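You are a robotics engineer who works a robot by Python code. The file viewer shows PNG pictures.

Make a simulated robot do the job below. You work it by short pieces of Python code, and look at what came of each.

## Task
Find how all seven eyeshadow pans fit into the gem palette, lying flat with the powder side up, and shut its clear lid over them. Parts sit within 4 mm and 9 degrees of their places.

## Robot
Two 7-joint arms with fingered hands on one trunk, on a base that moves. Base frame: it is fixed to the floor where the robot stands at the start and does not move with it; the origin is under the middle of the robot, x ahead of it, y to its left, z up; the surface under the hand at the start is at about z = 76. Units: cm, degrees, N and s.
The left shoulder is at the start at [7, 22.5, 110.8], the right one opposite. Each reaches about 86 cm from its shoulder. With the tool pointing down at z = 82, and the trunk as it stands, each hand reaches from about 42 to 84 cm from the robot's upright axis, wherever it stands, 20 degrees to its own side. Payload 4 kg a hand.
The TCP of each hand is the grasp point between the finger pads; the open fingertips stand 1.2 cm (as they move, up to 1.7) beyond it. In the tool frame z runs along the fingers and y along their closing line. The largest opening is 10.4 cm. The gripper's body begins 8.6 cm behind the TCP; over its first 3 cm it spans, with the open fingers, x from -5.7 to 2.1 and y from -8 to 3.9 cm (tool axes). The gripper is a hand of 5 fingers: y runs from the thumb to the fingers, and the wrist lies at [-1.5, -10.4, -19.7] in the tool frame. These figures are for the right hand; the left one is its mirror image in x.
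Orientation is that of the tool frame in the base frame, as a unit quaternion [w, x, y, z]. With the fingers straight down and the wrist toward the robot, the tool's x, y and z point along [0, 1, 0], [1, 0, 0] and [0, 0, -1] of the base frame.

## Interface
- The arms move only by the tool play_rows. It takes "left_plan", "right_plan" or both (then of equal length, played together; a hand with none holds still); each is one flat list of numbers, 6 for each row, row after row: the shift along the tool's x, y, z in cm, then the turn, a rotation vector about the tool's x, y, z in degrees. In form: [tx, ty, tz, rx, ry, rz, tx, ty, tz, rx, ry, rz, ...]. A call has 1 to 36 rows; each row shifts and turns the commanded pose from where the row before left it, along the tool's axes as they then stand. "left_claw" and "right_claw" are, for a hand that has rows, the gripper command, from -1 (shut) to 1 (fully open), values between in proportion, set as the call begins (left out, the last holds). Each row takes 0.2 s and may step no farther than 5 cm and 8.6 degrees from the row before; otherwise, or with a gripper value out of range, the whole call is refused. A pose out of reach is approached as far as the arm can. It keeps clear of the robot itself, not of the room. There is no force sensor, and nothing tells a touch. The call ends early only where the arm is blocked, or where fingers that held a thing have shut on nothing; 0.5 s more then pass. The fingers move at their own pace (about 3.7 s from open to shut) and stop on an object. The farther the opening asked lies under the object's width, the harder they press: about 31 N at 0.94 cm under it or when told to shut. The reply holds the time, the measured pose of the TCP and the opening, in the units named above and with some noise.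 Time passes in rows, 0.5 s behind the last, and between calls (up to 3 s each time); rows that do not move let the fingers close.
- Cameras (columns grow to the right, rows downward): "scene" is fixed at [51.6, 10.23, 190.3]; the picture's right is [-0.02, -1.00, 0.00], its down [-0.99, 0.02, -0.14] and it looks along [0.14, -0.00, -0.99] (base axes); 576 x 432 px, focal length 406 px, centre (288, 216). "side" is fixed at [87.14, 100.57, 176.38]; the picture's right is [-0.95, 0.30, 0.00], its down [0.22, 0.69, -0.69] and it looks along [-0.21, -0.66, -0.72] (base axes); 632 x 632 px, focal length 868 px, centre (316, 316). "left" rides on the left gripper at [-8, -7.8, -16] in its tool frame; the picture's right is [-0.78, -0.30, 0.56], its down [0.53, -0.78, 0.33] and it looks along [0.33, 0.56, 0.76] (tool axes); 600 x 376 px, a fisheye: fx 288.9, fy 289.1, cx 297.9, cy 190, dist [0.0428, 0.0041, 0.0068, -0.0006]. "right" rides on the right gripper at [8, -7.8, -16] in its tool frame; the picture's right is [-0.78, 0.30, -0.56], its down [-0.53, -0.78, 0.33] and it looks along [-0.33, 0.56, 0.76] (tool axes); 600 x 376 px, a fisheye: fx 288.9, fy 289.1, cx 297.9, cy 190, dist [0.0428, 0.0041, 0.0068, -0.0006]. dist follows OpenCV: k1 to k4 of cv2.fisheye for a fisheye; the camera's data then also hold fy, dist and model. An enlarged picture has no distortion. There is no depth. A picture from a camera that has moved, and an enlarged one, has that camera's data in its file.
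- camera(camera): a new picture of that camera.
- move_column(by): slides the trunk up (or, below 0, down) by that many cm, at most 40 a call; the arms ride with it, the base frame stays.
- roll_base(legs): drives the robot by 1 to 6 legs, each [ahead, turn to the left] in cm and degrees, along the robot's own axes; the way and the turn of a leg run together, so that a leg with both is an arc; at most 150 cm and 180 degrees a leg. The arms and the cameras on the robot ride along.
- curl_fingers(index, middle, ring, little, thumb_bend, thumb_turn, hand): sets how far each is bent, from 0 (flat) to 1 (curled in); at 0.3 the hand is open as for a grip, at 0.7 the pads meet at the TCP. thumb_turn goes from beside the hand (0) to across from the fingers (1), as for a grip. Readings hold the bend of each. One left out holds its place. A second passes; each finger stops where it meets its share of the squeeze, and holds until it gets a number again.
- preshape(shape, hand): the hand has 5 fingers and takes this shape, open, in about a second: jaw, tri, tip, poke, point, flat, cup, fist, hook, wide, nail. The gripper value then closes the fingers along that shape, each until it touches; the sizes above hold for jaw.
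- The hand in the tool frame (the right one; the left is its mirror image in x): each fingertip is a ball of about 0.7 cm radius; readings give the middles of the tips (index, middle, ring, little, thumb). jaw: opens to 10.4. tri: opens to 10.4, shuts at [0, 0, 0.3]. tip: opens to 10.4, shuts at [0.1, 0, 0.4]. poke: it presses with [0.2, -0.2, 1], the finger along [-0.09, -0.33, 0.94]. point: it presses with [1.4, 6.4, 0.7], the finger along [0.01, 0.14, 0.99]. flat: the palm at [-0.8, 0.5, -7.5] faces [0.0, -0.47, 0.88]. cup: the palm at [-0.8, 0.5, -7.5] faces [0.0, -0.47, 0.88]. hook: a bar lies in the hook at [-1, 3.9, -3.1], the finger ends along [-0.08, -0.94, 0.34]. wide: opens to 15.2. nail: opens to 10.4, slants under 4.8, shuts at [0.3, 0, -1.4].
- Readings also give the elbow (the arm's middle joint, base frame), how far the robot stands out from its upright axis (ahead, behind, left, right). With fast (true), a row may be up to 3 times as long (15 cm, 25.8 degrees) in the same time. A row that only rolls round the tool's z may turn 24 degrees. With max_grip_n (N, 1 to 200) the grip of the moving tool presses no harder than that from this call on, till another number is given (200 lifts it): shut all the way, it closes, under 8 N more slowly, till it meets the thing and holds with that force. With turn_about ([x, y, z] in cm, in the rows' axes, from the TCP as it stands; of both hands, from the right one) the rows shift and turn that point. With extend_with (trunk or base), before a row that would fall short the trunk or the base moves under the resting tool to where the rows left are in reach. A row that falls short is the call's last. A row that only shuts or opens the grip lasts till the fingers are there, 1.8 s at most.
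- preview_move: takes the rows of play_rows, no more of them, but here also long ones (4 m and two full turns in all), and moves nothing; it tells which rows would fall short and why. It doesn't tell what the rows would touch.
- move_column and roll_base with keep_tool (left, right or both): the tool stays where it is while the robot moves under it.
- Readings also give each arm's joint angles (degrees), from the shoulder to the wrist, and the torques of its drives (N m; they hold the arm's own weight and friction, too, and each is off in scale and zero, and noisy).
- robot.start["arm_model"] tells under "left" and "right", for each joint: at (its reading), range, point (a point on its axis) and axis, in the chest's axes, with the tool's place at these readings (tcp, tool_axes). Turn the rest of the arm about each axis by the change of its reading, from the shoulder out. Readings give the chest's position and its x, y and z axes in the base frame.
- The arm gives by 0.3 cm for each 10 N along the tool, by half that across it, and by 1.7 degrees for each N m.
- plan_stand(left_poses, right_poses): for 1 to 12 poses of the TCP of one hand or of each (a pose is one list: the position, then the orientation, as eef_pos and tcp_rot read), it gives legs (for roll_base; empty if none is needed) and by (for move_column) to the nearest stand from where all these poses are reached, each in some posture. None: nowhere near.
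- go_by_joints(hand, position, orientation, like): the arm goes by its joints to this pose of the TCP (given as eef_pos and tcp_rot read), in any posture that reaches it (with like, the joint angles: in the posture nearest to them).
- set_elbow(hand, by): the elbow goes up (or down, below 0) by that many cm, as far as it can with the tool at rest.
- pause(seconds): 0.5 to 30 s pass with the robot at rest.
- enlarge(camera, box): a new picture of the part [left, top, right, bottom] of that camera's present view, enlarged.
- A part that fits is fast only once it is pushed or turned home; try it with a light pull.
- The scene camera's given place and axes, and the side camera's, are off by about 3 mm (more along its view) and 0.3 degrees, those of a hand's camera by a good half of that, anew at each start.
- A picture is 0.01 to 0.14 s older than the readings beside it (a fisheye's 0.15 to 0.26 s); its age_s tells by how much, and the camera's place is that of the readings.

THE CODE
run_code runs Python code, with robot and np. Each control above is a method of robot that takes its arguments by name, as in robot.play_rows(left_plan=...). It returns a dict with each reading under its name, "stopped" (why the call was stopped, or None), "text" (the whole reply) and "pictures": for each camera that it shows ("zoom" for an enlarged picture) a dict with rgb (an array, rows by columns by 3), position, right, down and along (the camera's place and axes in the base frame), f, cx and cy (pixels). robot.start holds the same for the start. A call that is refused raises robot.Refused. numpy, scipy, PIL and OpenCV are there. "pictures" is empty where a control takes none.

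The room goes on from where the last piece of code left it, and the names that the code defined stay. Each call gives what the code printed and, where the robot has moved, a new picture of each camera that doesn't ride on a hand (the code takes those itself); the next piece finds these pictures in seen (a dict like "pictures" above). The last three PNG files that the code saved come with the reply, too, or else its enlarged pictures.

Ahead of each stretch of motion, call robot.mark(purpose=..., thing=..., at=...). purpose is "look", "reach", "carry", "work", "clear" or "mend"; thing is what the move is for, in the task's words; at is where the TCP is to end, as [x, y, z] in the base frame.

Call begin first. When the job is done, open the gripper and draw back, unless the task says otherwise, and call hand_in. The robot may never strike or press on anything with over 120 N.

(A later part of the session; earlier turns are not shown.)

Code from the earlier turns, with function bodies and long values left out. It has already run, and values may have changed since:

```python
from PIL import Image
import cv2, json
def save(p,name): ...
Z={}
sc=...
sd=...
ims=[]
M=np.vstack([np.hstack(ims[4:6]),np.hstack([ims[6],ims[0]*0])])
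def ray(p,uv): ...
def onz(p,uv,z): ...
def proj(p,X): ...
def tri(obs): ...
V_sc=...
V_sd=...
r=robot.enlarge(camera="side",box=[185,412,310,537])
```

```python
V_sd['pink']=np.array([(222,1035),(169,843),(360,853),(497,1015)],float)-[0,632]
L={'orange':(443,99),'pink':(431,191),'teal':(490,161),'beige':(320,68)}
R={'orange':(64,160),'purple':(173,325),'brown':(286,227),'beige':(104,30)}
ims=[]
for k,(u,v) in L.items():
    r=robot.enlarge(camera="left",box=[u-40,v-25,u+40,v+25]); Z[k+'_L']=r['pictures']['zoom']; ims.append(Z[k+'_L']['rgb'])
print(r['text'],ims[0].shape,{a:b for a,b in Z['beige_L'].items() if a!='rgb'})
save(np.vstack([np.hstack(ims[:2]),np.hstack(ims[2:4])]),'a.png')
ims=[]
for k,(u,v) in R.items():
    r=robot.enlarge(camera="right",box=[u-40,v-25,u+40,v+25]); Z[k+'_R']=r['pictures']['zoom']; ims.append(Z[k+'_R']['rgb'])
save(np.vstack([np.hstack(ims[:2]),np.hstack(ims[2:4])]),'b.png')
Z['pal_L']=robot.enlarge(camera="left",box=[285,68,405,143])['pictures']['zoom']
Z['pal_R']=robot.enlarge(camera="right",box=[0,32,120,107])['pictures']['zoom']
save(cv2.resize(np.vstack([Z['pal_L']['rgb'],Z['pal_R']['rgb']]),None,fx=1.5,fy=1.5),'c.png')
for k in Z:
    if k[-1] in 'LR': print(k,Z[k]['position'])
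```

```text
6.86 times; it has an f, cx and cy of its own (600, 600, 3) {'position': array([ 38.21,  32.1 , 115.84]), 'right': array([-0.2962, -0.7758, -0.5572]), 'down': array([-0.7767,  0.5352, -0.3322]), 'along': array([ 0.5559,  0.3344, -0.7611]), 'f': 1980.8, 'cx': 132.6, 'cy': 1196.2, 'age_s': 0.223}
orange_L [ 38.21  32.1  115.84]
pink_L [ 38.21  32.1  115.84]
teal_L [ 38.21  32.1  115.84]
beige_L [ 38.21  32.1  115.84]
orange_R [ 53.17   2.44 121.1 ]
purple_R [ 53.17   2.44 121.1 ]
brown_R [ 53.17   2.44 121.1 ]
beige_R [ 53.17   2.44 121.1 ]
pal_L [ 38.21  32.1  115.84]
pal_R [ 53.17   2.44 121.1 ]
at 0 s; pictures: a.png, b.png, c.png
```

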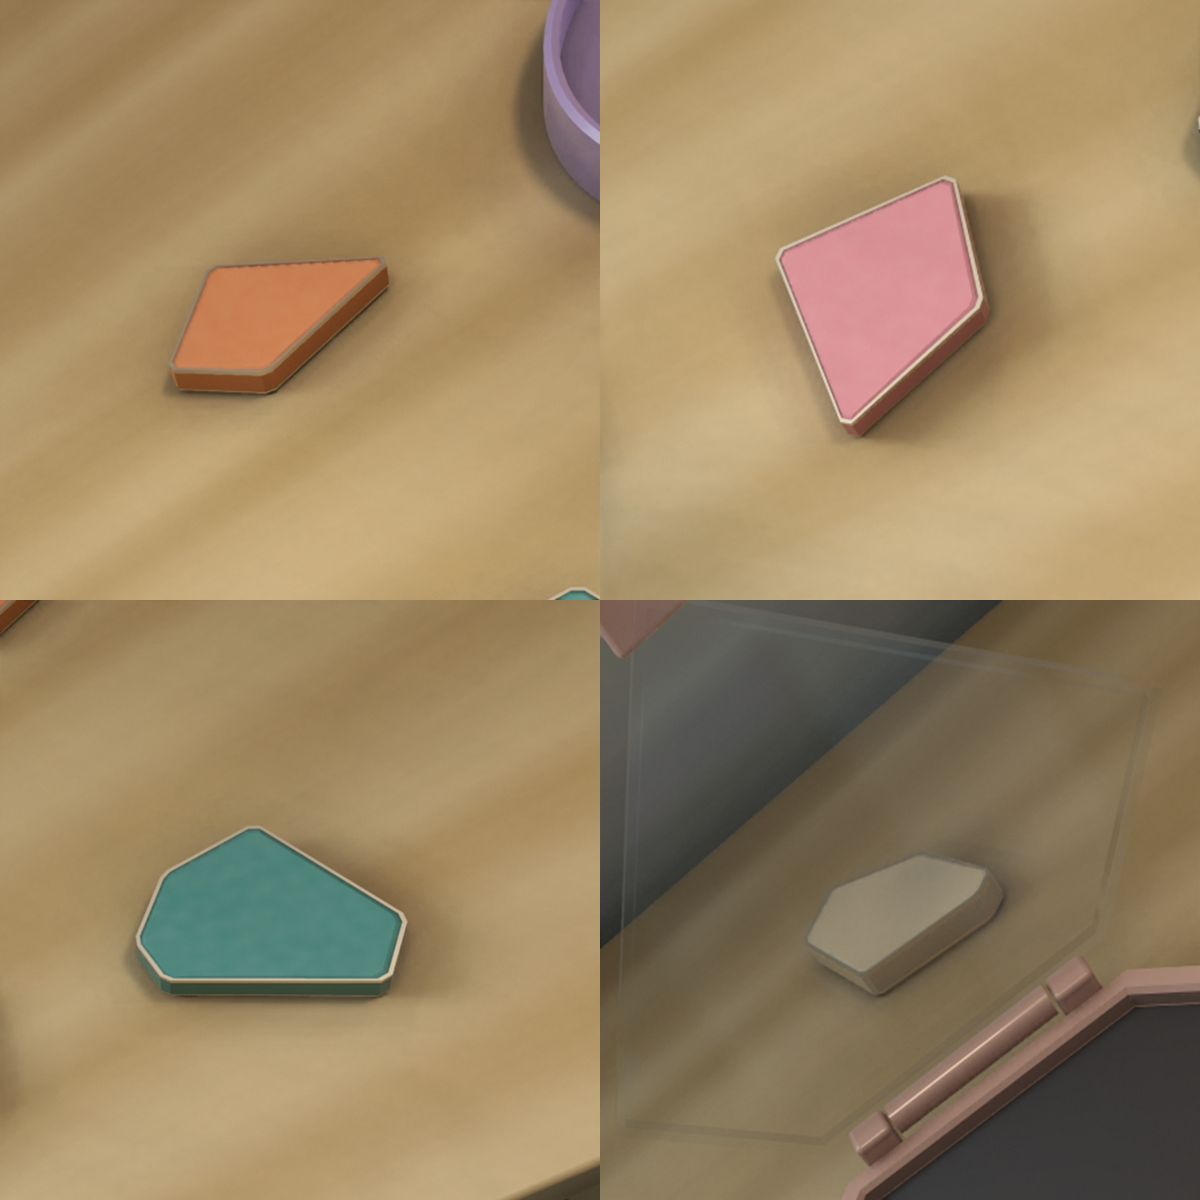

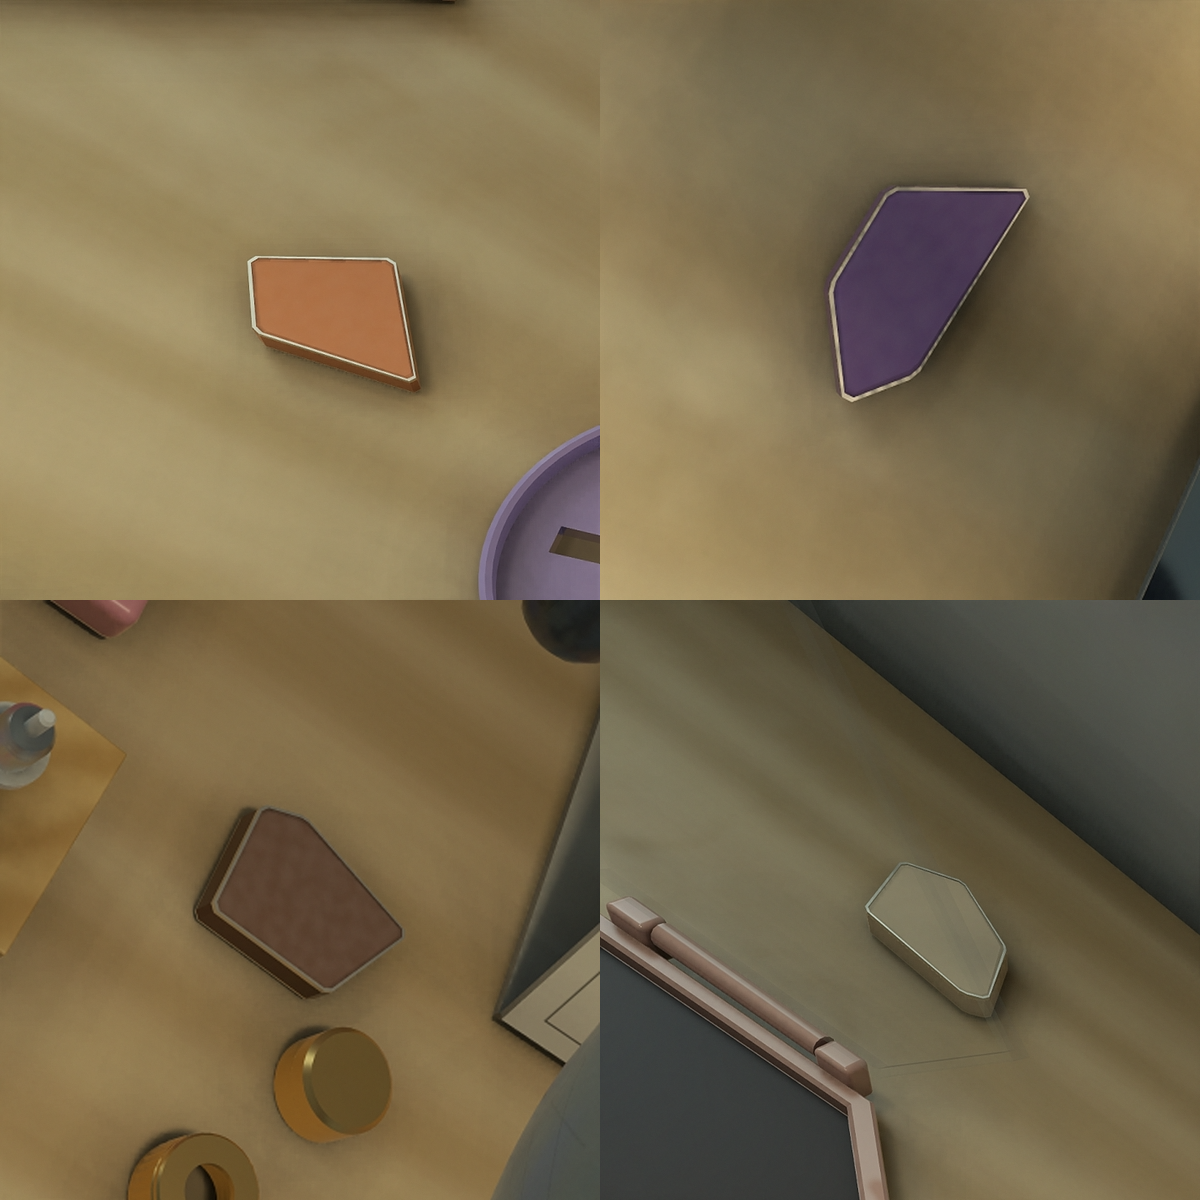

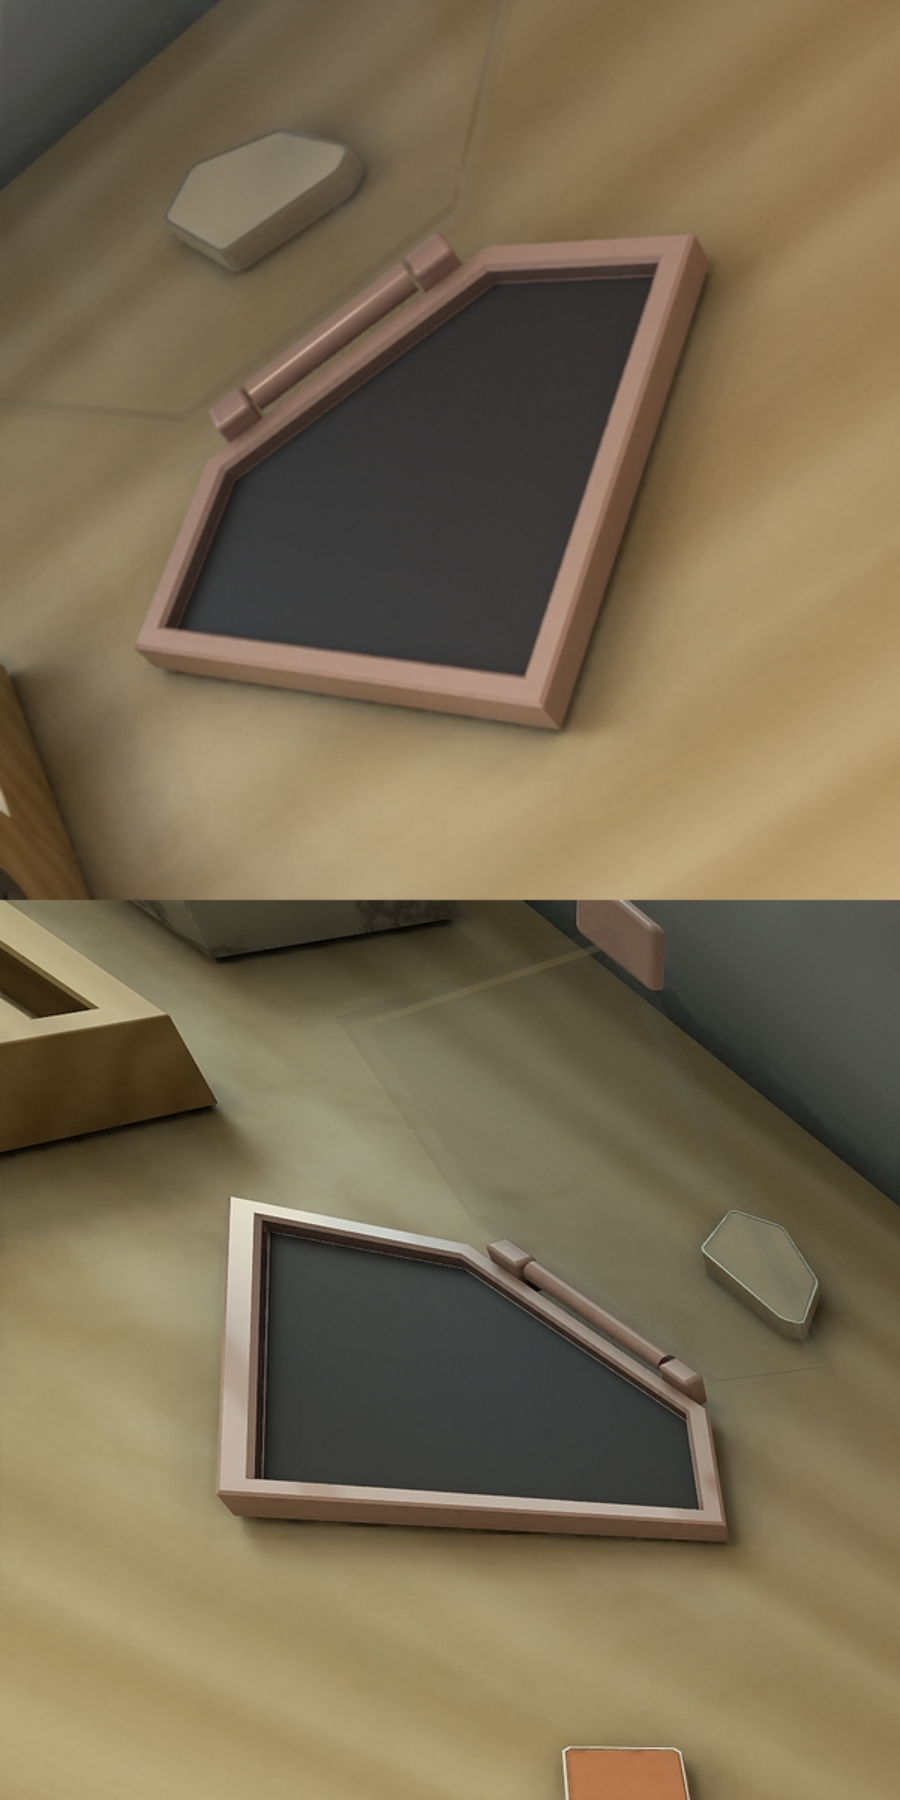

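```python
from scipy.spatial.transform import Rotation as Rot
from scipy.optimize import least_squares
V_L={'orange':np.array([(208,267),(392,256),(271,374),(167,374)],float),
'pink':np.array([(174,251),(355,174),(384,305),(245,430)],float),
'teal':np.array([(163,275),(254,224),(408,315),(391,382),(162,381),(134,339)],float),
'pal':np.array([(156,628),(223,468),(488,264),(662,256),(526,677)])/1.5}
V_R={'orange':np.array([(396,258),(417,384),(253,332),(248,256)],float),
'purple':np.array([(433,188),(317,376),(244,404),(229,289),(291,187)],float),
'brown':np.array([(305,217),(406,333),(325,395),(210,308),(260,205)],float),
'pal':np.array([(254,313),(463,353),(695,511),(703,610),(246,578)])/1.5}
V_sc['pal']=np.array([(158,357),(348,179),(789,186),(960,371),(538,800)])/2
V_sd['pal']=np.array([(662,1088),(326,921),(201,381),(415,117),(1168,436)])/2
Z['pal_sd']=Z['pal_sd2']
cams=['sc','sd','L','R'];VV={'sc':V_sc,'sd':V_sd,'L':V_L,'R':V_R}
def corr(p,c):
    q=dict(p);Rm=Rot.from_rotvec(np.radians(c[3:6])).as_matrix()
    q['position']=np.array(p['position'])+c[:3]
    for a in('right','down','along'):q[a]=Rm@np.array(p[a])
    return q
names=['beige','orange','pink','teal','purple','brown','red','pal']
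X0={k:onz(Z[k+'_sd'],V_sd[k],77.5)[:,:2] for k in names}
def unpack(x):
    C={c:x[6*i:6*i+6] for i,c in enumerate(cams)};zt,zp=x[24:26];i=26;P={}
    for k in names:
        n=len(X0[k]);P[k]=np.c_[x[i:i+2*n].reshape(n,2),np.full(n,zp if k=='pal' else zt)];i+=2*n
    return C,P
def res(x):
    C,P=unpack(x);r=[]
    for c in cams:
        s=(0.3,0.3) if c in('sc','sd') else (0.17,0.17)
        r+=list(C[c][:3]/s[0])+list(C[c][3:]/s[1])
        for k in VV[c]:
            r+=list(((proj(corr(Z[k+'_'+c],C[c]),P[k])-VV[c][k])/2.0).ravel())
    return np.array(r)
x0=np.r_[np.zeros(24),77.5,77.5,np.concatenate([X0[k].ravel() for k in names])]
s=least_squares(res,x0,loss='soft_l1');C,P=unpack(s.x)
cov=np.linalg.inv(s.jac.T@s.jac);print(np.sqrt(np.diag(cov))[:30].round(2))
for c in cams:print(c,C[c].round(2))
print(np.sqrt((s.fun**2).mean()))
for k in names:
    p=P[k][:,:2];print(k,P[k].round(2).tolist(),np.linalg.norm(np.roll(p,-1,0)-p,axis=1).round(2),round(cv2.contourArea(p.astype('f4')),2))
```

```text
[0.27 0.3  0.23 0.14 0.14 0.11 0.22 0.24 0.23 0.05 0.07 0.1  0.14 0.13
 0.16 0.14 0.14 0.12 0.14 0.15 0.15 0.1  0.14 0.11 0.22 0.22 0.18 0.15
 0.18 0.15]
sc [-0.15 -0.35  0.2  -0.15  0.07  0.22]
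sd [ 0.08 -0.04 -0.33 -0.02 -0.06  0.06]
L [-0.04  0.03  0.11 -0.   -0.08 -0.07]
R [ 0.07  0.06 -0.08  0.02 -0.04  0.02]
0.46960700045752884
beige [[93.49, 35.17, 76.77], [91.95, 32.29, 76.77], [89.14, 31.06, 76.77], [88.66, 31.68, 76.77], [89.24, 35.77, 76.77], [92.39, 36.71, 76.77]] [3.27 3.06 0.78 4.13 3.29 1.9 ] 17.24
orange [[67.92, 20.51, 76.77], [64.82, 17.5, 76.77], [63.97, 21.33, 76.77], [65.86, 22.97, 76.77]] [4.32 3.92 2.5  3.21] 11.22
pink [[55.83, 31.62, 76.77], [55.27, 27.75, 76.77], [52.43, 28.87, 76.77], [51.53, 32.53, 76.77]] [3.91 3.05 3.77 4.4 ] 13.26
teal [[54.73, 22.21, 76.77], [54.65, 19.99, 76.77], [50.75, 19.23, 76.77], [49.64, 20.41, 76.77], [52.25, 23.89, 76.77], [53.55, 23.75, 76.77]] [2.23 3.98 1.62 4.35 1.31 1.94] 15.75
purple [[55.66, -7.44, 76.77], [51.36, -6.99, 76.77], [50.44, -5.83, 76.77], [52.33, -4.29, 76.77], [54.6, -4.4, 76.77]] [4.33 1.48 2.45 2.27 3.22] 11.24
brown [[78.88, -16.55, 76.77], [77.57, -20.44, 76.77], [74.97, -18.92, 76.77], [75.3, -15.12, 76.77], [78.5, -15.35, 76.77]] [4.1  3.01 3.82 3.21 1.27] 14.98
red [[58.52, -38.8, 76.77], [55.1, -41.04, 76.77], [52.61, -37.68, 76.77], [57.2, -35.33, 76.77]] [4.09 4.19 5.16 3.71] 18.08
pal [[77.87, 42.47, 77.18], [81.41, 38.78, 77.18], [81.13, 30.02, 77.18], [77.32, 26.63, 77.18], [68.86, 34.85, 77.18]] [ 5.11  8.76  5.1  11.8  11.8 ] 114.49
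at 0 s; pictures: none, as the robot has not moved
```

```python
def cz(n): return corr(Z[n],C[n.split('_')[-1]])
wt_sc=np.array([(168,358),(351,186),(787,194),(950,372),(540,791)])/2
wt_sd=np.array([(659,1080),(335,920),(212,388),(418,133),(1155,443)])/2
WT=np.array([tri([(cz('pal_sc'),a),(cz('pal_sd'),b)])[0] for a,b in zip(wt_sc,wt_sd)]);print(WT.round(2))
def zat(p,uv,xy):
    d=ray(p,uv);o=p['position'];t=(np.array(xy[:2])-o[:2])@d[:2]/(d[:2]@d[:2]);return (o+d*t)
print('floor',zat(cz('pal_sd'),np.array([422,155])/2,WT[3]),zat(cz('pal_sd'),np.array([219,405])/2,WT[2]))
print('floor L',zat(cz('pal_L'),np.array([180,626])/1.5,WT[0]),zat(cz('pal_L'),np.array([496,283])/1.5,WT[2]))
a=onz(cz('orange_sd'),(990-632,421),76.77);print('orange bottom',zat(cz('orange_sd'),(990-632,457),a))
a=onz(cz('pal_sd'),(678,1138),77.18);print(a,'pal bottom',zat(cz('pal_sd'),(680,1196),a+[0,.12,0]))
def ccw(p):
    p=np.array(p)[:,:2]; a=np.sum(p[:,0]*np.roll(p[:,1],-1)-p[:,1]*np.roll(p[:,0],-1)); return p if a>0 else p[::-1]
def angs(p):
    a=np.roll(p,1,0)-p;b=np.roll(p,-1,0)-p
    return np.degrees(np.arccos((a*b).sum(1)/np.linalg.norm(a,axis=1)/np.linalg.norm(b,axis=1)))
def cen(p):
    q=np.roll(p,-1,0);c=p[:,0]*q[:,1]-p[:,1]*q[:,0];return ((p+q)*c[:,None]).sum(0)/(3*c.sum())
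PAN=names[:-1]
POLY={k:ccw(P[k]) for k in PAN};WALL=ccw(WT)
for k,p in list(POLY.items())+[('wall',WALL)]:
    print(k,cen(p).round(2),'ang',angs(p).round(0),'len',np.linalg.norm(np.roll(p,-1,0)-p,axis=1).round(2),cv2.contourArea(p.astype('f4')))
```

```text
[[77.86 42.3  77.1 ]
 [81.29 38.75 77.08]
 [81.   30.1  77.01]
 [77.33 26.83 77.07]
 [69.05 34.84 77.04]]
floor [77.31370754 26.82756661 76.5566269 ] [80.93135427 30.10410316 76.58045932]
floor L [77.93588773 42.01366979 76.6638607 ] [81.00192644 30.09246596 76.54857776]
orange bottom [65.85679974 22.89870038 75.83985961]
[74.12497257 59.8417168  77.18      ] pal bottom [74.11044656 59.96641112 74.22583524]
beige [90.86 34.03] ang [109. 115. 134. 104. 142. 116.] len [3.29 4.13 0.78 3.06 3.27 1.9 ] 17.24199920760293
orange [65.69 20.43] ang [ 89. 119.  58.  94.] len [2.5  3.92 4.32 3.21] 11.218711465371598
pink [53.81 30.31] ang [ 64. 125.  77.  94.] len [3.77 3.05 3.91 4.4 ] 13.259156918338704
teal [52.48 21.38] ang [134. 120. 100. 122. 103. 140.] len [1.31 4.35 1.62 3.98 2.23 1.94] 15.748719851540955
purple [53.16 -5.9 ] ang [112. 138.  91. 134.  65.] len [2.27 2.45 1.48 4.33 3.22] 11.23822799790014
brown [ 76.84 -17.43] ang [111.  91. 115.  78. 144.] len [3.21 3.82 3.01 4.1  1.27] 14.977926182607916
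red [ 55.78 -38.17] ang [ 84.  81.  93. 102.] len [5.16 4.19 4.09 3.71] 18.075874543355894
wall [76.5  34.59] ang [ 84.  94. 134. 134.  94.] len [11.52  4.92  8.66  4.93 11.55] 109.05906146427151
at 0 s; pictures: none, as the robot has not moved
```

```python
import itertools,time
def R2(a): c,s=np.cos(a),np.sin(a);return np.array([[c,-s],[s,c]])
def normals(p):
    e=np.roll(p,-1,0)-p;e/=np.linalg.norm(e,axis=1)[:,None];return np.c_[e[:,1],-e[:,0]]
def offset(p,d):
    n=normals(p);h=(n*p).sum(1)+d
    return np.array([np.linalg.solve(np.array([n[i-1],n[i]]),[h[i-1],h[i]]) for i in range(len(p))])
LOC={k:POLY[k]-cen(POLY[k]) for k in PAN}
g=0.05
BIG={k:offset(LOC[k],g) for k in PAN};W=offset(WALL,-g)
print(sum(cv2.contourArea(b.astype('f4')) for b in BIG.values()),cv2.contourArea(W.astype('f4')))
def inter(a,b): return cv2.intersectConvexConvex((a-WALL[0]).astype('f4'),(b-WALL[0]).astype('f4'))[0]
def cands(k,placed):
    out=[];p=BIG[k];n=len(p)
    edges=[(W[i],W[(i+1)%5]) for i in range(5)]
    for q in placed.values():
        q=q[0];edges+=[(q[(i+1)%len(q)],q[i]) for i in range(len(q))]
    A=cv2.contourArea(p.astype('f4'))
    for ie,(a,b) in enumerate(edges):
        if placed and ie<5: continue
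        for i in range(n):
            e=p[(i+1)%n]-p[i];th=np.arctan2(*(b-a)[::-1])-np.arctan2(*e[::-1]);q=p@R2(th).T
            if ie>=5:
                if abs(np.linalg.norm(e)-np.linalg.norm(b-a))>0.45: continue
                ts=[(a+b)/2-(q[i]+q[(i+1)%n])/2]
            else: ts=[a-q[i]] if abs(angs(p)[i]-angs(W)[ie])<5 else []
            for t in ts:
                Q=q+t;ov=A-inter(Q,W)
                if ov>0.7: continue
                ov+=sum(inter(Q,o[0]) for o in placed.values())
                if ov<0.7: out.append((Q,th,t,ov))
    return out
beam=[({},0)]
for lvl in range(7):
    nb={}
    for pl,c in beam:
        for k in PAN:
            if k in pl: continue
            for cd in cands(k,pl):
                p2=dict(pl);p2[k]=cd;key=tuple(sorted((n,int(round(v[2][0])),int(round(v[2][1])),int(round(np.degrees(v[1])%360/20))) for n,v in p2.items()))
                if key not in nb or nb[key][1]>c+cd[3]: nb[key]=(p2,c+cd[3])
    beam=sorted(nb.values(),key=lambda x:x[1])[:300];print(lvl,len(nb),beam[0][1] if beam else None)
for pl,c in beam[:4]:print(round(c,2),{k:(v[2].round(1).tolist(),round(np.degrees(v[1])%360)) for k,v in sorted(pl.items())})
COL={'beige':(220,200,160),'orange':(230,130,70),'pink':(245,160,170),'teal':(80,170,150),'purple':(110,60,140),'brown':(120,75,55),'red':(200,60,60)}
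def draw(polys,extra=None,ctr=(76,34.6),sc=50,sz=(900,800)):
    im=np.full((sz[1],sz[0],3),255,np.uint8)
    f=lambda p:np.c_[sz[0]/2-(np.atleast_2d(p)[:,1]-ctr[1])*sc,sz[1]/2-(np.atleast_2d(p)[:,0]-ctr[0])*sc].round().astype(np.int32)
    cv2.fillPoly(im,[f(WALL)],(40,40,40))
    for k,p in polys.items():
        cv2.fillPoly(im,[f(p)],COL[k],cv2.LINE_AA)
        for i in range(len(p)):
            m=(p[i]+p[(i+1)%len(p)])/2-normals(p)[i]*0.35;cv2.putText(im,str(i),tuple(int(v) for v in f(m)[0]+[-5,5]),0,0.5,(0,0,0),1)
    if extra: extra(im,f)
    return im
save(draw({k:LOC[k]@R2(v[1]).T+v[2] for k,v in beam[0][0].items()}),'a.png')
```

```text
107.19079352931368 106.98975624904415
0 22 -95.06274212937885
1 163 -95.06274338854254
2 1264 -95.06274453926625
3 911 -95.06274412364037
4 208 -95.05966390672477
5 50 -94.85889713289424
6 5 -94.30295854697688
-94.3 {'beige': ([79.3, 36.2], 186), 'brown': ([75.2, 37.0], 252), 'orange': ([77.2, 29.2], 272), 'pink': ([77.6, 39.8], 53), 'purple': ([79.7, 31.9], 94), 'red': ([72.3, 34.4], 110), 'teal': ([75.8, 32.3], 3)}
-94.11 {'beige': ([79.3, 36.2], 186), 'brown': ([75.2, 37.0], 252), 'orange': ([77.2, 29.2], 272), 'pink': ([77.6, 39.8], 53), 'purple': ([79.7, 31.9], 94), 'red': ([72.4, 34.4], 110), 'teal': ([75.8, 32.3], 4)}
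-93.97 {'beige': ([79.3, 36.1], 185), 'brown': ([75.3, 37.1], 251), 'orange': ([77.2, 29.2], 272), 'pink': ([77.7, 39.8], 52), 'purple': ([79.7, 31.9], 94), 'red': ([72.4, 34.5], 109), 'teal': ([75.8, 32.3], 3)}
-93.94 {'beige': ([79.3, 36.2], 186), 'brown': ([75.3, 37.1], 250), 'orange': ([77.2, 29.2], 272), 'pink': ([77.7, 39.8], 51), 'purple': ([79.7, 31.9], 94), 'red': ([72.3, 34.4], 110), 'teal': ([75.8, 32.3], 3)}
at 0 s; pictures: a.png
```

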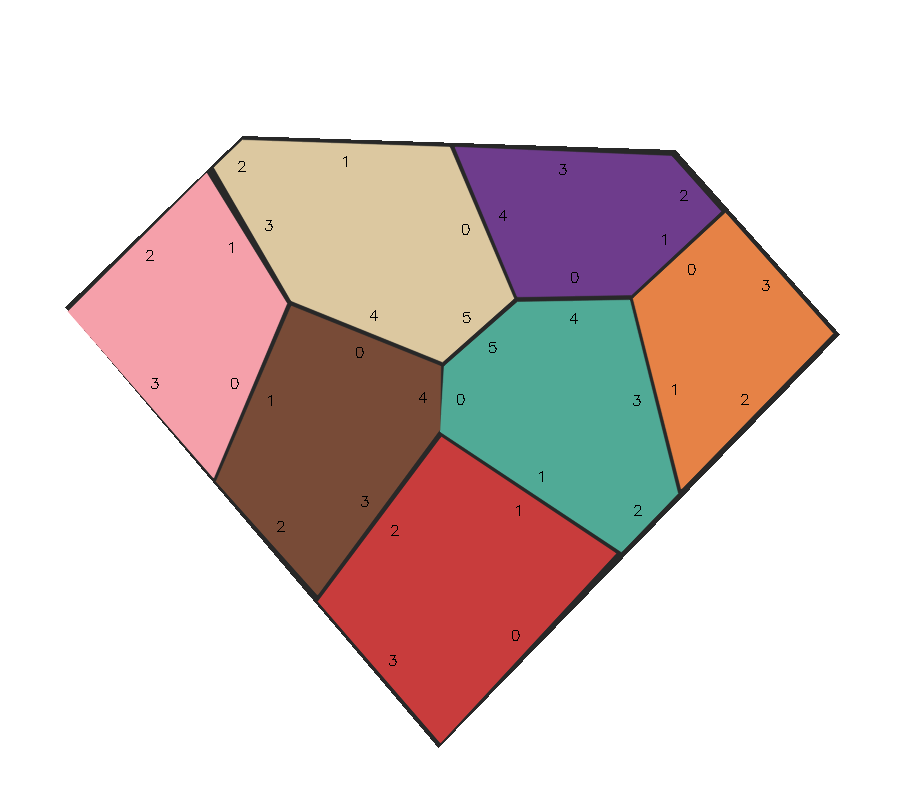

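```python
SOL={k:(v[2].copy(),v[1]) for k,v in beam[0][0].items()}
Z['lid_sc']=robot.enlarge(camera="scene",box=[156,122,236,182])['pictures']['zoom']
Z['lid_sd']=robot.enlarge(camera="side",box=[115,400,240,525])['pictures']['zoom']
Z['lid_R']=robot.enlarge(camera="right",box=[30,0,130,70])['pictures']['zoom']
Z['lid_L']=robot.enlarge(camera="left",box=[265,15,365,115])['pictures']['zoom']
def pad(im,s=640):
    o=np.zeros((s,s,3),np.uint8);o[:im.shape[0],:im.shape[1]]=im;return o
def grid(ps,name,n=2):
    ims=[pad(p['rgb'] if isinstance(p,dict) else p) for p in ps]
    while len(ims)%n: ims.append(ims[0]*0)
    save(np.vstack([np.hstack(ims[i:i+n]) for i in range(0,len(ims),n)]),name)
grid([Z['lid_sc'],Z['lid_sd'],Z['lid_R'],Z['lid_L']],'a.png')
Z['o1_sc']=robot.enlarge(camera="scene",box=[40,100,200,290])['pictures']['zoom']
Z['o1_sd']=robot.enlarge(camera="side",box=[210,372,470,632])['pictures']['zoom']
Z['o2_sc']=robot.enlarge(camera="scene",box=[270,110,450,260])['pictures']['zoom']
Z['o2_sd']=robot.enlarge(camera="side",box=[60,130,330,400])['pictures']['zoom']
grid([Z['o1_sc'],Z['o1_sd'],Z['o2_sc'],Z['o2_sd']],'b.png')
Z['h_sd']=robot.enlarge(camera="side",box=[410,145,632,375])['pictures']['zoom']
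Z['h2_sd']=robot.enlarge(camera="side",box=[205,0,365,135])['pictures']['zoom']
Z['h_sc']=robot.enlarge(camera="scene",box=[55,260,185,400])['pictures']['zoom']
Z['f_L']=robot.enlarge(camera="left",box=[330,140,600,376])['pictures']['zoom']
grid([Z['h_sd'],Z['h2_sd'],Z['h_sc'],Z['f_L']],'c.png')
```

```text
at 0 s; pictures: a.png, b.png, c.png
```

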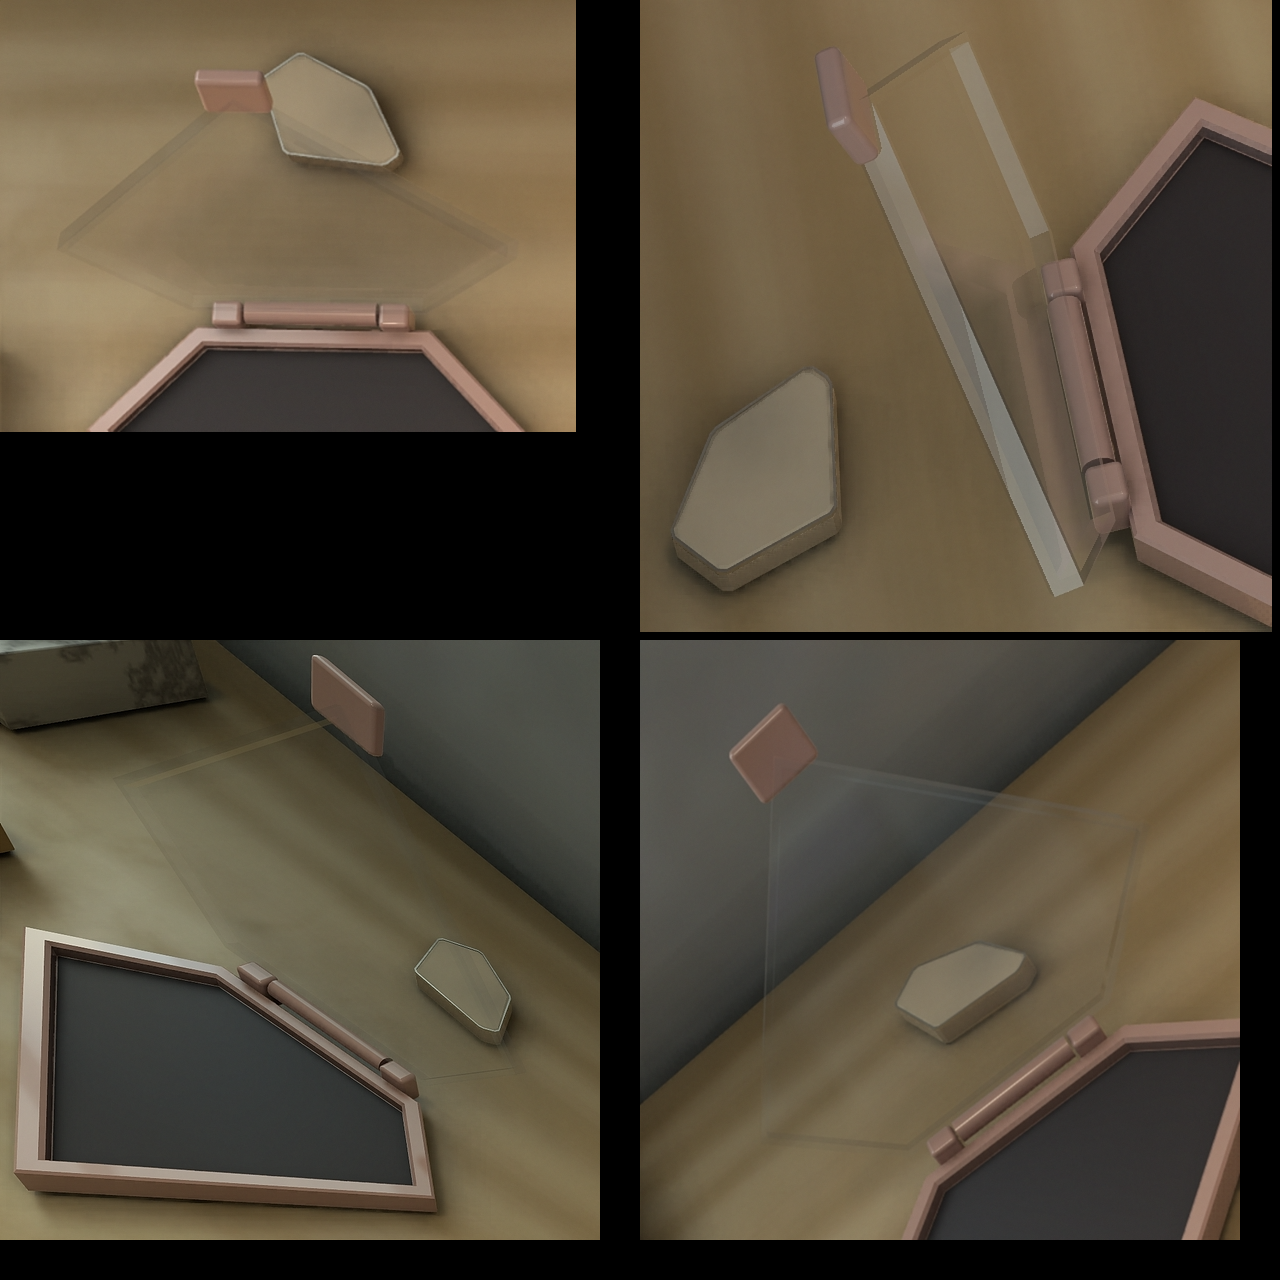

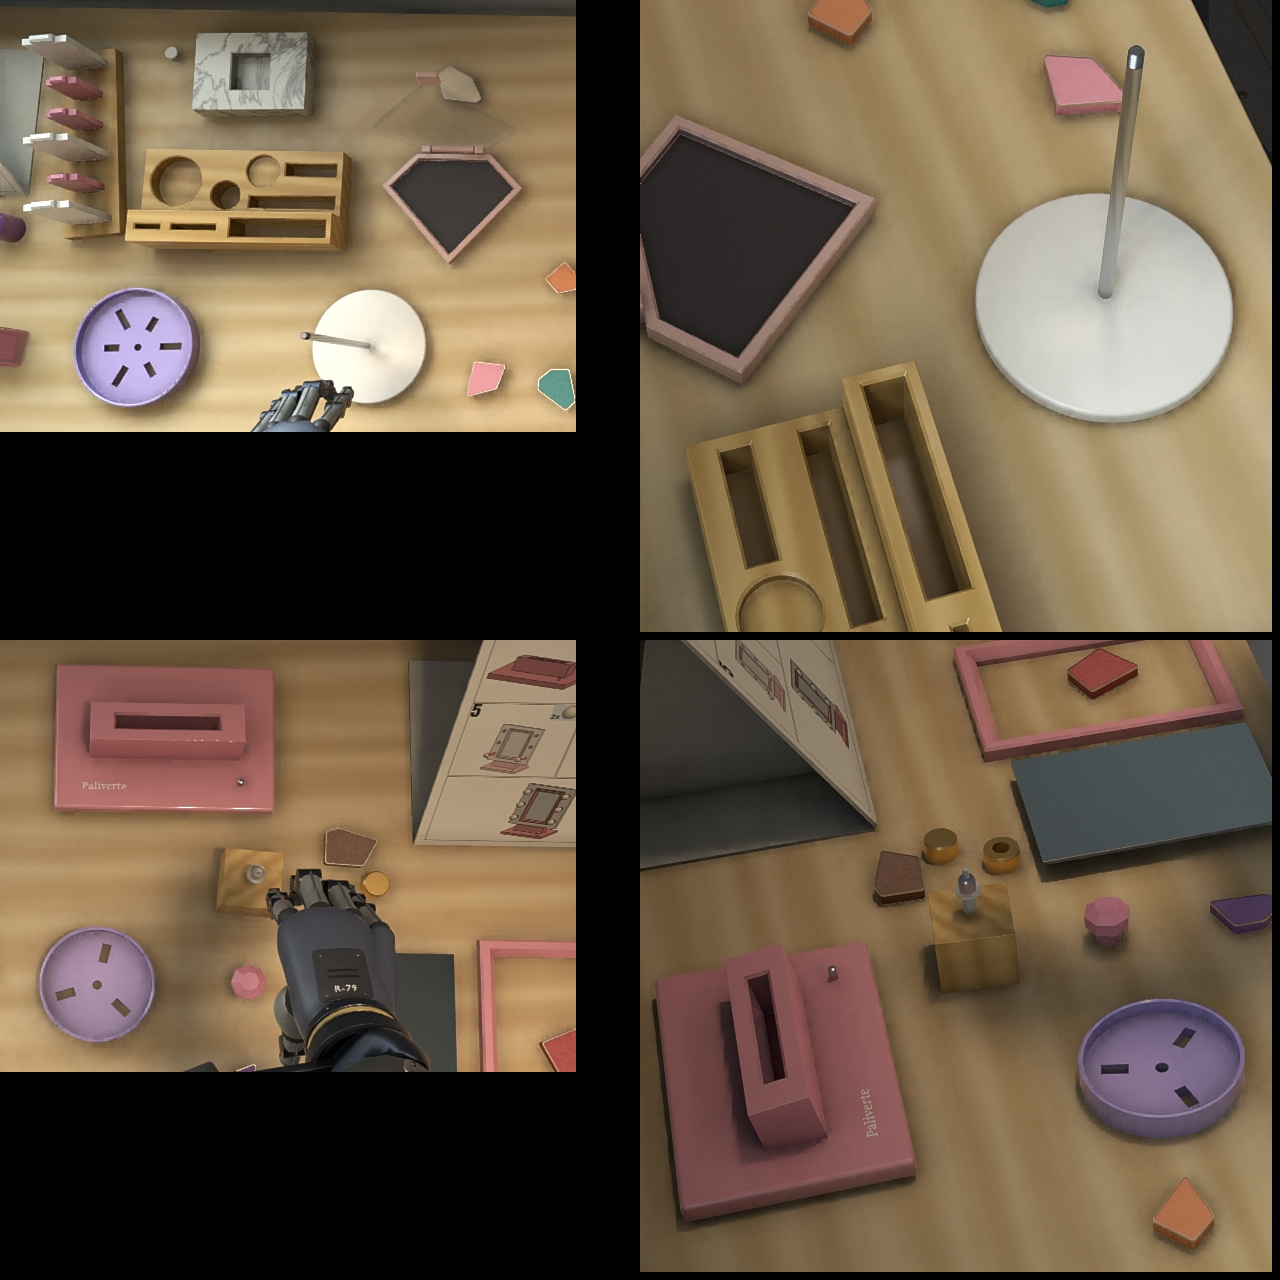

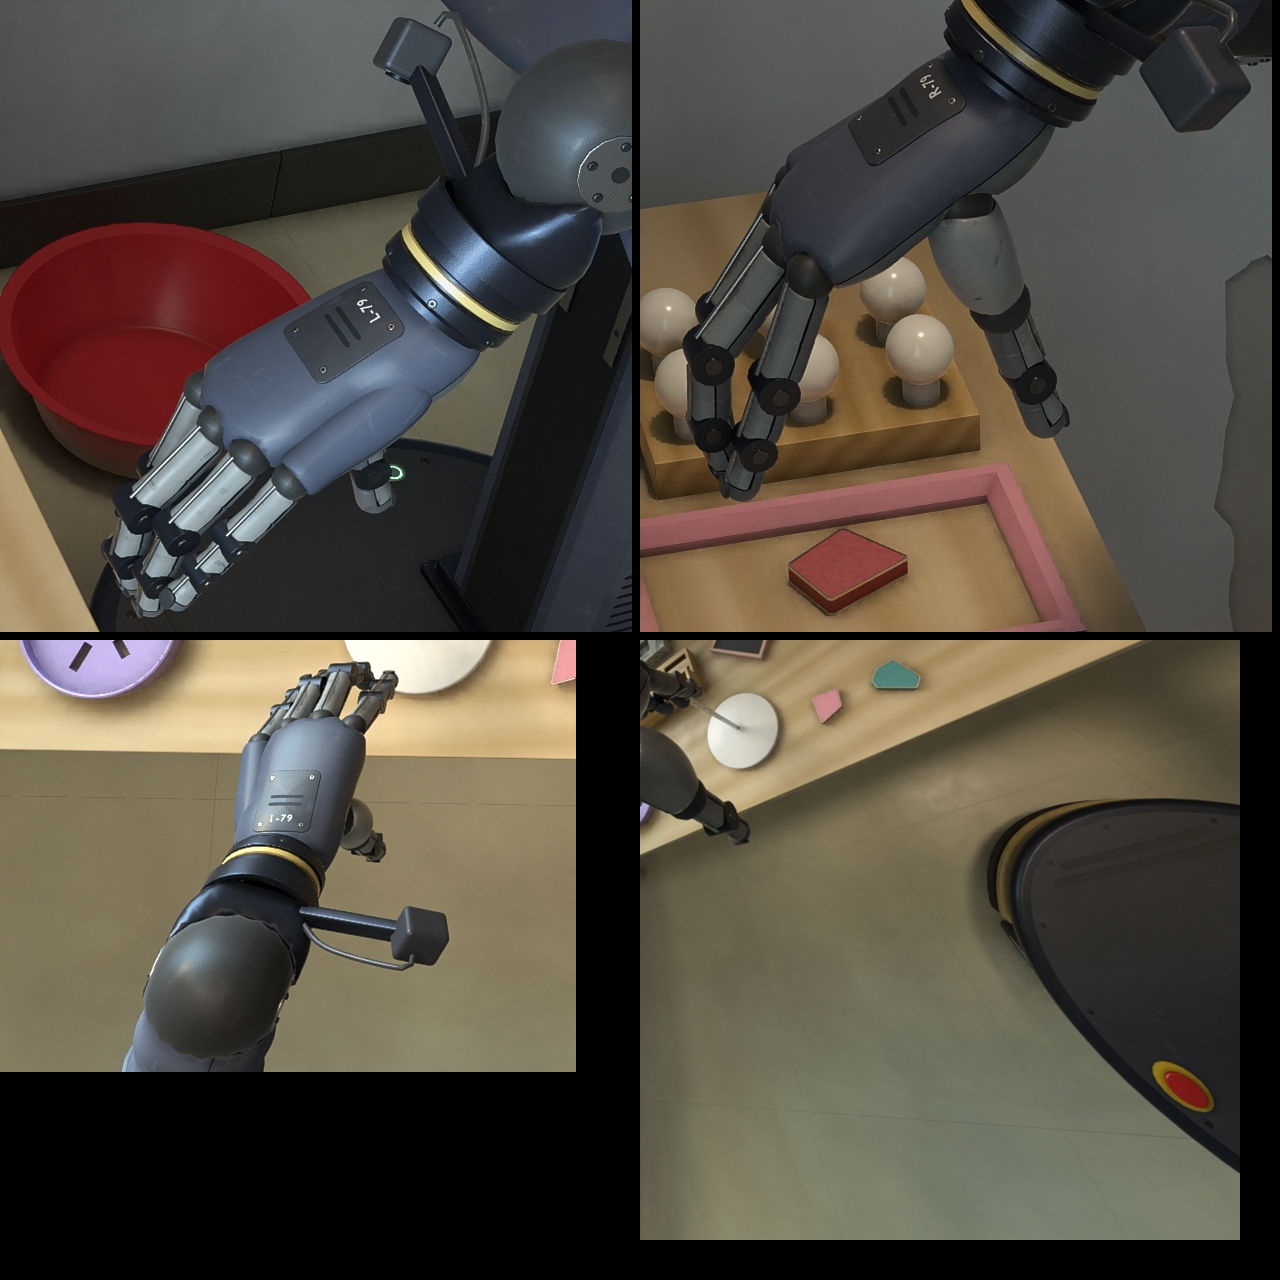

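```python
def T(label,*o):
    X,e=tri([(cz(o[i]),o[i+1]) for i in range(0,len(o),2)]);print(label,X.round(2),np.round(e,2));return X
T('tab top left','lid_sc',(196,72),'lid_sd',(197,128),'lid_R',(314,15),'lid_L',(88,113))
T('tab top right','lid_sc',(265,72),'lid_sd',(186,48),'lid_R',(381,69),'lid_L',(142,62))
T('tab bot left','lid_sc',(205,112),'lid_R',(311,62),'lid_L',(124,164))
T('tab bot right','lid_sc',(272,113),'lid_R',(377,117),'lid_L',(178,113))
T('lid left inner','lid_sc',(58,249),'lid_sd',(444,585))
T('lid left outer','lid_sc',(62,232),'lid_sd',(416,597))
T('lid right inner','lid_sc',(512,259),'lid_sd',(326,33))
T('barrel L','lid_sc',(244,314),'lid_sd',(461,470),'lid_L',(320,497))
T('barrel R','lid_sc',(378,316),'lid_sd',(426,305),'lid_L',(431,405))
T('rod top','o1_sc',(304,335),'o1_sd',(496,52))
T('rod bot','o1_sc',(369,345),'o1_sd',(465,293))
T('org near','o1_sc',(339,243),'o1_sd',(274,362))
T('org far','o1_sc',(344,152),'o1_sd',(47,447))
T('dropper top','o2_sc',(259,232),'o2_sd',(325,231))
T('block top FL','o2_sc',(224,210),'o2_sd',(293,305))
T('block top FR','o2_sc',(284,213),'o2_sd',(289,251))
T('jar','o2_sc',(376,243),'o2_sd',(300,199))
T('knob','o2_sc',(249,341),'o2_sd',(467,270))
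T('pinkbase top','o2_sc',(245,101),'o2_sd',(141,305))
T('pinkbase corner','o2_sc',(274,169),'o2_sd',(226,303))
T('board corner','o2_sc',(415,203),'o2_sd',(236,185))
T('frame corner','o2_sc',(480,301),'o2_sd',(346,110))
Z['all_sc']=robot.start['pictures']['scene'];Z['all_sd']=robot.start['pictures']['side']
print('plate',onz(cz('o2_sd'),[(404,223),(372,122)],76.8),onz(cz('o2_sc'),(454,314),76.8));T('plate c','o2_sc',(454,314),'o2_sd',(372,122))
print('plate',onz(cz('all_sd'),[(231,226),(336,208),(319,167)],78.0))
print('table',onz(cz('all_sc'),[(200,297),(400,301),(200,106),(380,110)],76))
print('marble',onz(cz('o1_sc'),[(313,116),(313,40)],76))
print('frame inner',onz(cz('red_sc'),[(474,0),(492,430),(508,0),(526,430)],76.0))
def tool(X,side,r=robot.start):
    q=r[side+'_tcp_rot'];Rm=Rot.from_quat([*q[1:],q[0]]).as_matrix();return (np.array(X)-r[side+'_eef_pos'])@Rm
p=cz('h2_sd')
for n,uv,xx in [('mcp',(167,275),1.6),('pip',(138,395),1.6),('dip',(119,456),1.4),('tip',(103,482),.6),('ttip',(406,422),0),('tip j',(397,383),.6),('tmcp',(360,310),.4),('tcmc',(325,210),.5)]:
    d=ray(p,uv);t=(-5.71+xx-p['position'][1])/d[1];print(n,tool(p['position']+t*d,'right').round(2))
r=robot.preview_move(left_plan=[0,0,-10,0,0,60]);print(r)
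```

```text
tab top left [87.06 35.43 92.15] [0.09 0.04 0.16 0.09]
tab top right [86.98 33.04 92.18] [0.14 0.07 0.08 0.06]
tab bot left [86.24 35.42 90.61] [0.02 0.04 0.03]
tab bot right [86.23 33.06 90.53] [0.06 0.07 0.04]
lid left inner [83.8  43.11 82.17] [0.02 0.02]
lid left outer [84.53 43.06 81.91] [0.04 0.04]
lid right inner [83.16 25.75 82.27] [0.04 0.04]
barrel L [82.44 37.06 77.39] [0.06 0.06 0.06]
barrel R [82.25 31.76 77.53] [0.01 0.03 0.03]
rod top [57.91 44.57 98.09] [0. 0.]
rod bot [57.95 44.48 77.11] [0.07 0.07]
org near [69.92 47.34 80.73] [0.21 0.21]
org far [81.8 47.6 79. ] [0.04 0.04]
dropper top [73.1  -7.32 84.3 ] [0.08 0.08]
block top FL [76.19 -4.69 80.51] [0.19 0.19]
block top FR [ 75.55 -10.34  80.64] [0.04 0.04]
jar [ 73.14 -19.92  77.22] [0.03 0.03]
knob [63.49 -6.83 78.57] [0.03 0.03]
pinkbase top [86.45 -6.87 81.5 ] [0.04 0.04]
pinkbase corner [ 80.66 -10.11  77.28] [0.15 0.15]
board corner [ 77.34 -24.31  76.19] [0.02 0.02]
frame corner [ 67.3  -29.93  76.96] [0.05 0.05]
plate [[ 66.18003723 -15.30311299  76.8       ]
 [ 65.68182312 -28.0304685   76.8       ]] [ 66.03072756 -27.33160709  76.8       ]
plate c [ 65.89 -27.06  77.57] [0.05 0.05]
plate [[ 66.74673844 -13.7942963   78.        ]
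 [ 47.85208752 -12.94898418  78.        ]
 [ 47.08650379 -25.30559032  78.        ]]
table [[ 45.40269099  34.03811255  76.        ]
 [ 43.35054228 -21.28157743  76.        ]
 [100.92828295  34.75850293  76.        ]
 [ 98.82498307 -18.46008027  76.        ]]
marble [[87.45565832 52.70737851 76.        ]
 [97.63471744 53.05738775 76.        ]]
frame inner [[ 61.02506006 -42.82981756  76.        ]
 [ 50.98043934 -42.43656466  76.        ]
 [ 61.01136673 -43.63279066  76.        ]
 [ 50.96673217 -43.22970945  76.        ]]
mcp [ 1.61  3.28 -8.06]
pip [ 1.6   4.62 -3.53]
dip [ 1.4   5.45 -1.03]
tip [0.6  5.96 0.47]
ttip [-0.   -5.82  0.61]
tip j [ 0.6  -5.31 -1.52]
tmcp [ 0.41 -4.01 -4.67]
tcmc [ 0.51 -2.78 -8.91]
{'stopped': None, 'text': 'every row is in reach\nleft fingertips at the last pose, as now bent (base frame): [[48.2, 35.0, 109.6], [49.8, 35.7, 109.5], [51.3, 36.5, 109.9], [52.4, 37.5, 111.8], [42.9, 45.4, 109.7]]', 'every row is in reach': '', 'left fingertips at the last pose, as now bent (base frame)': [[48.2, 35.0, 109.6], [49.8, 35.7, 109.5], [51.3, 36.5, 109.9], [52.4, 37.5, 111.8], [42.9, 45.4, 109.7]], 'pictures': {}}
at 0 s; pictures: scene, side
```

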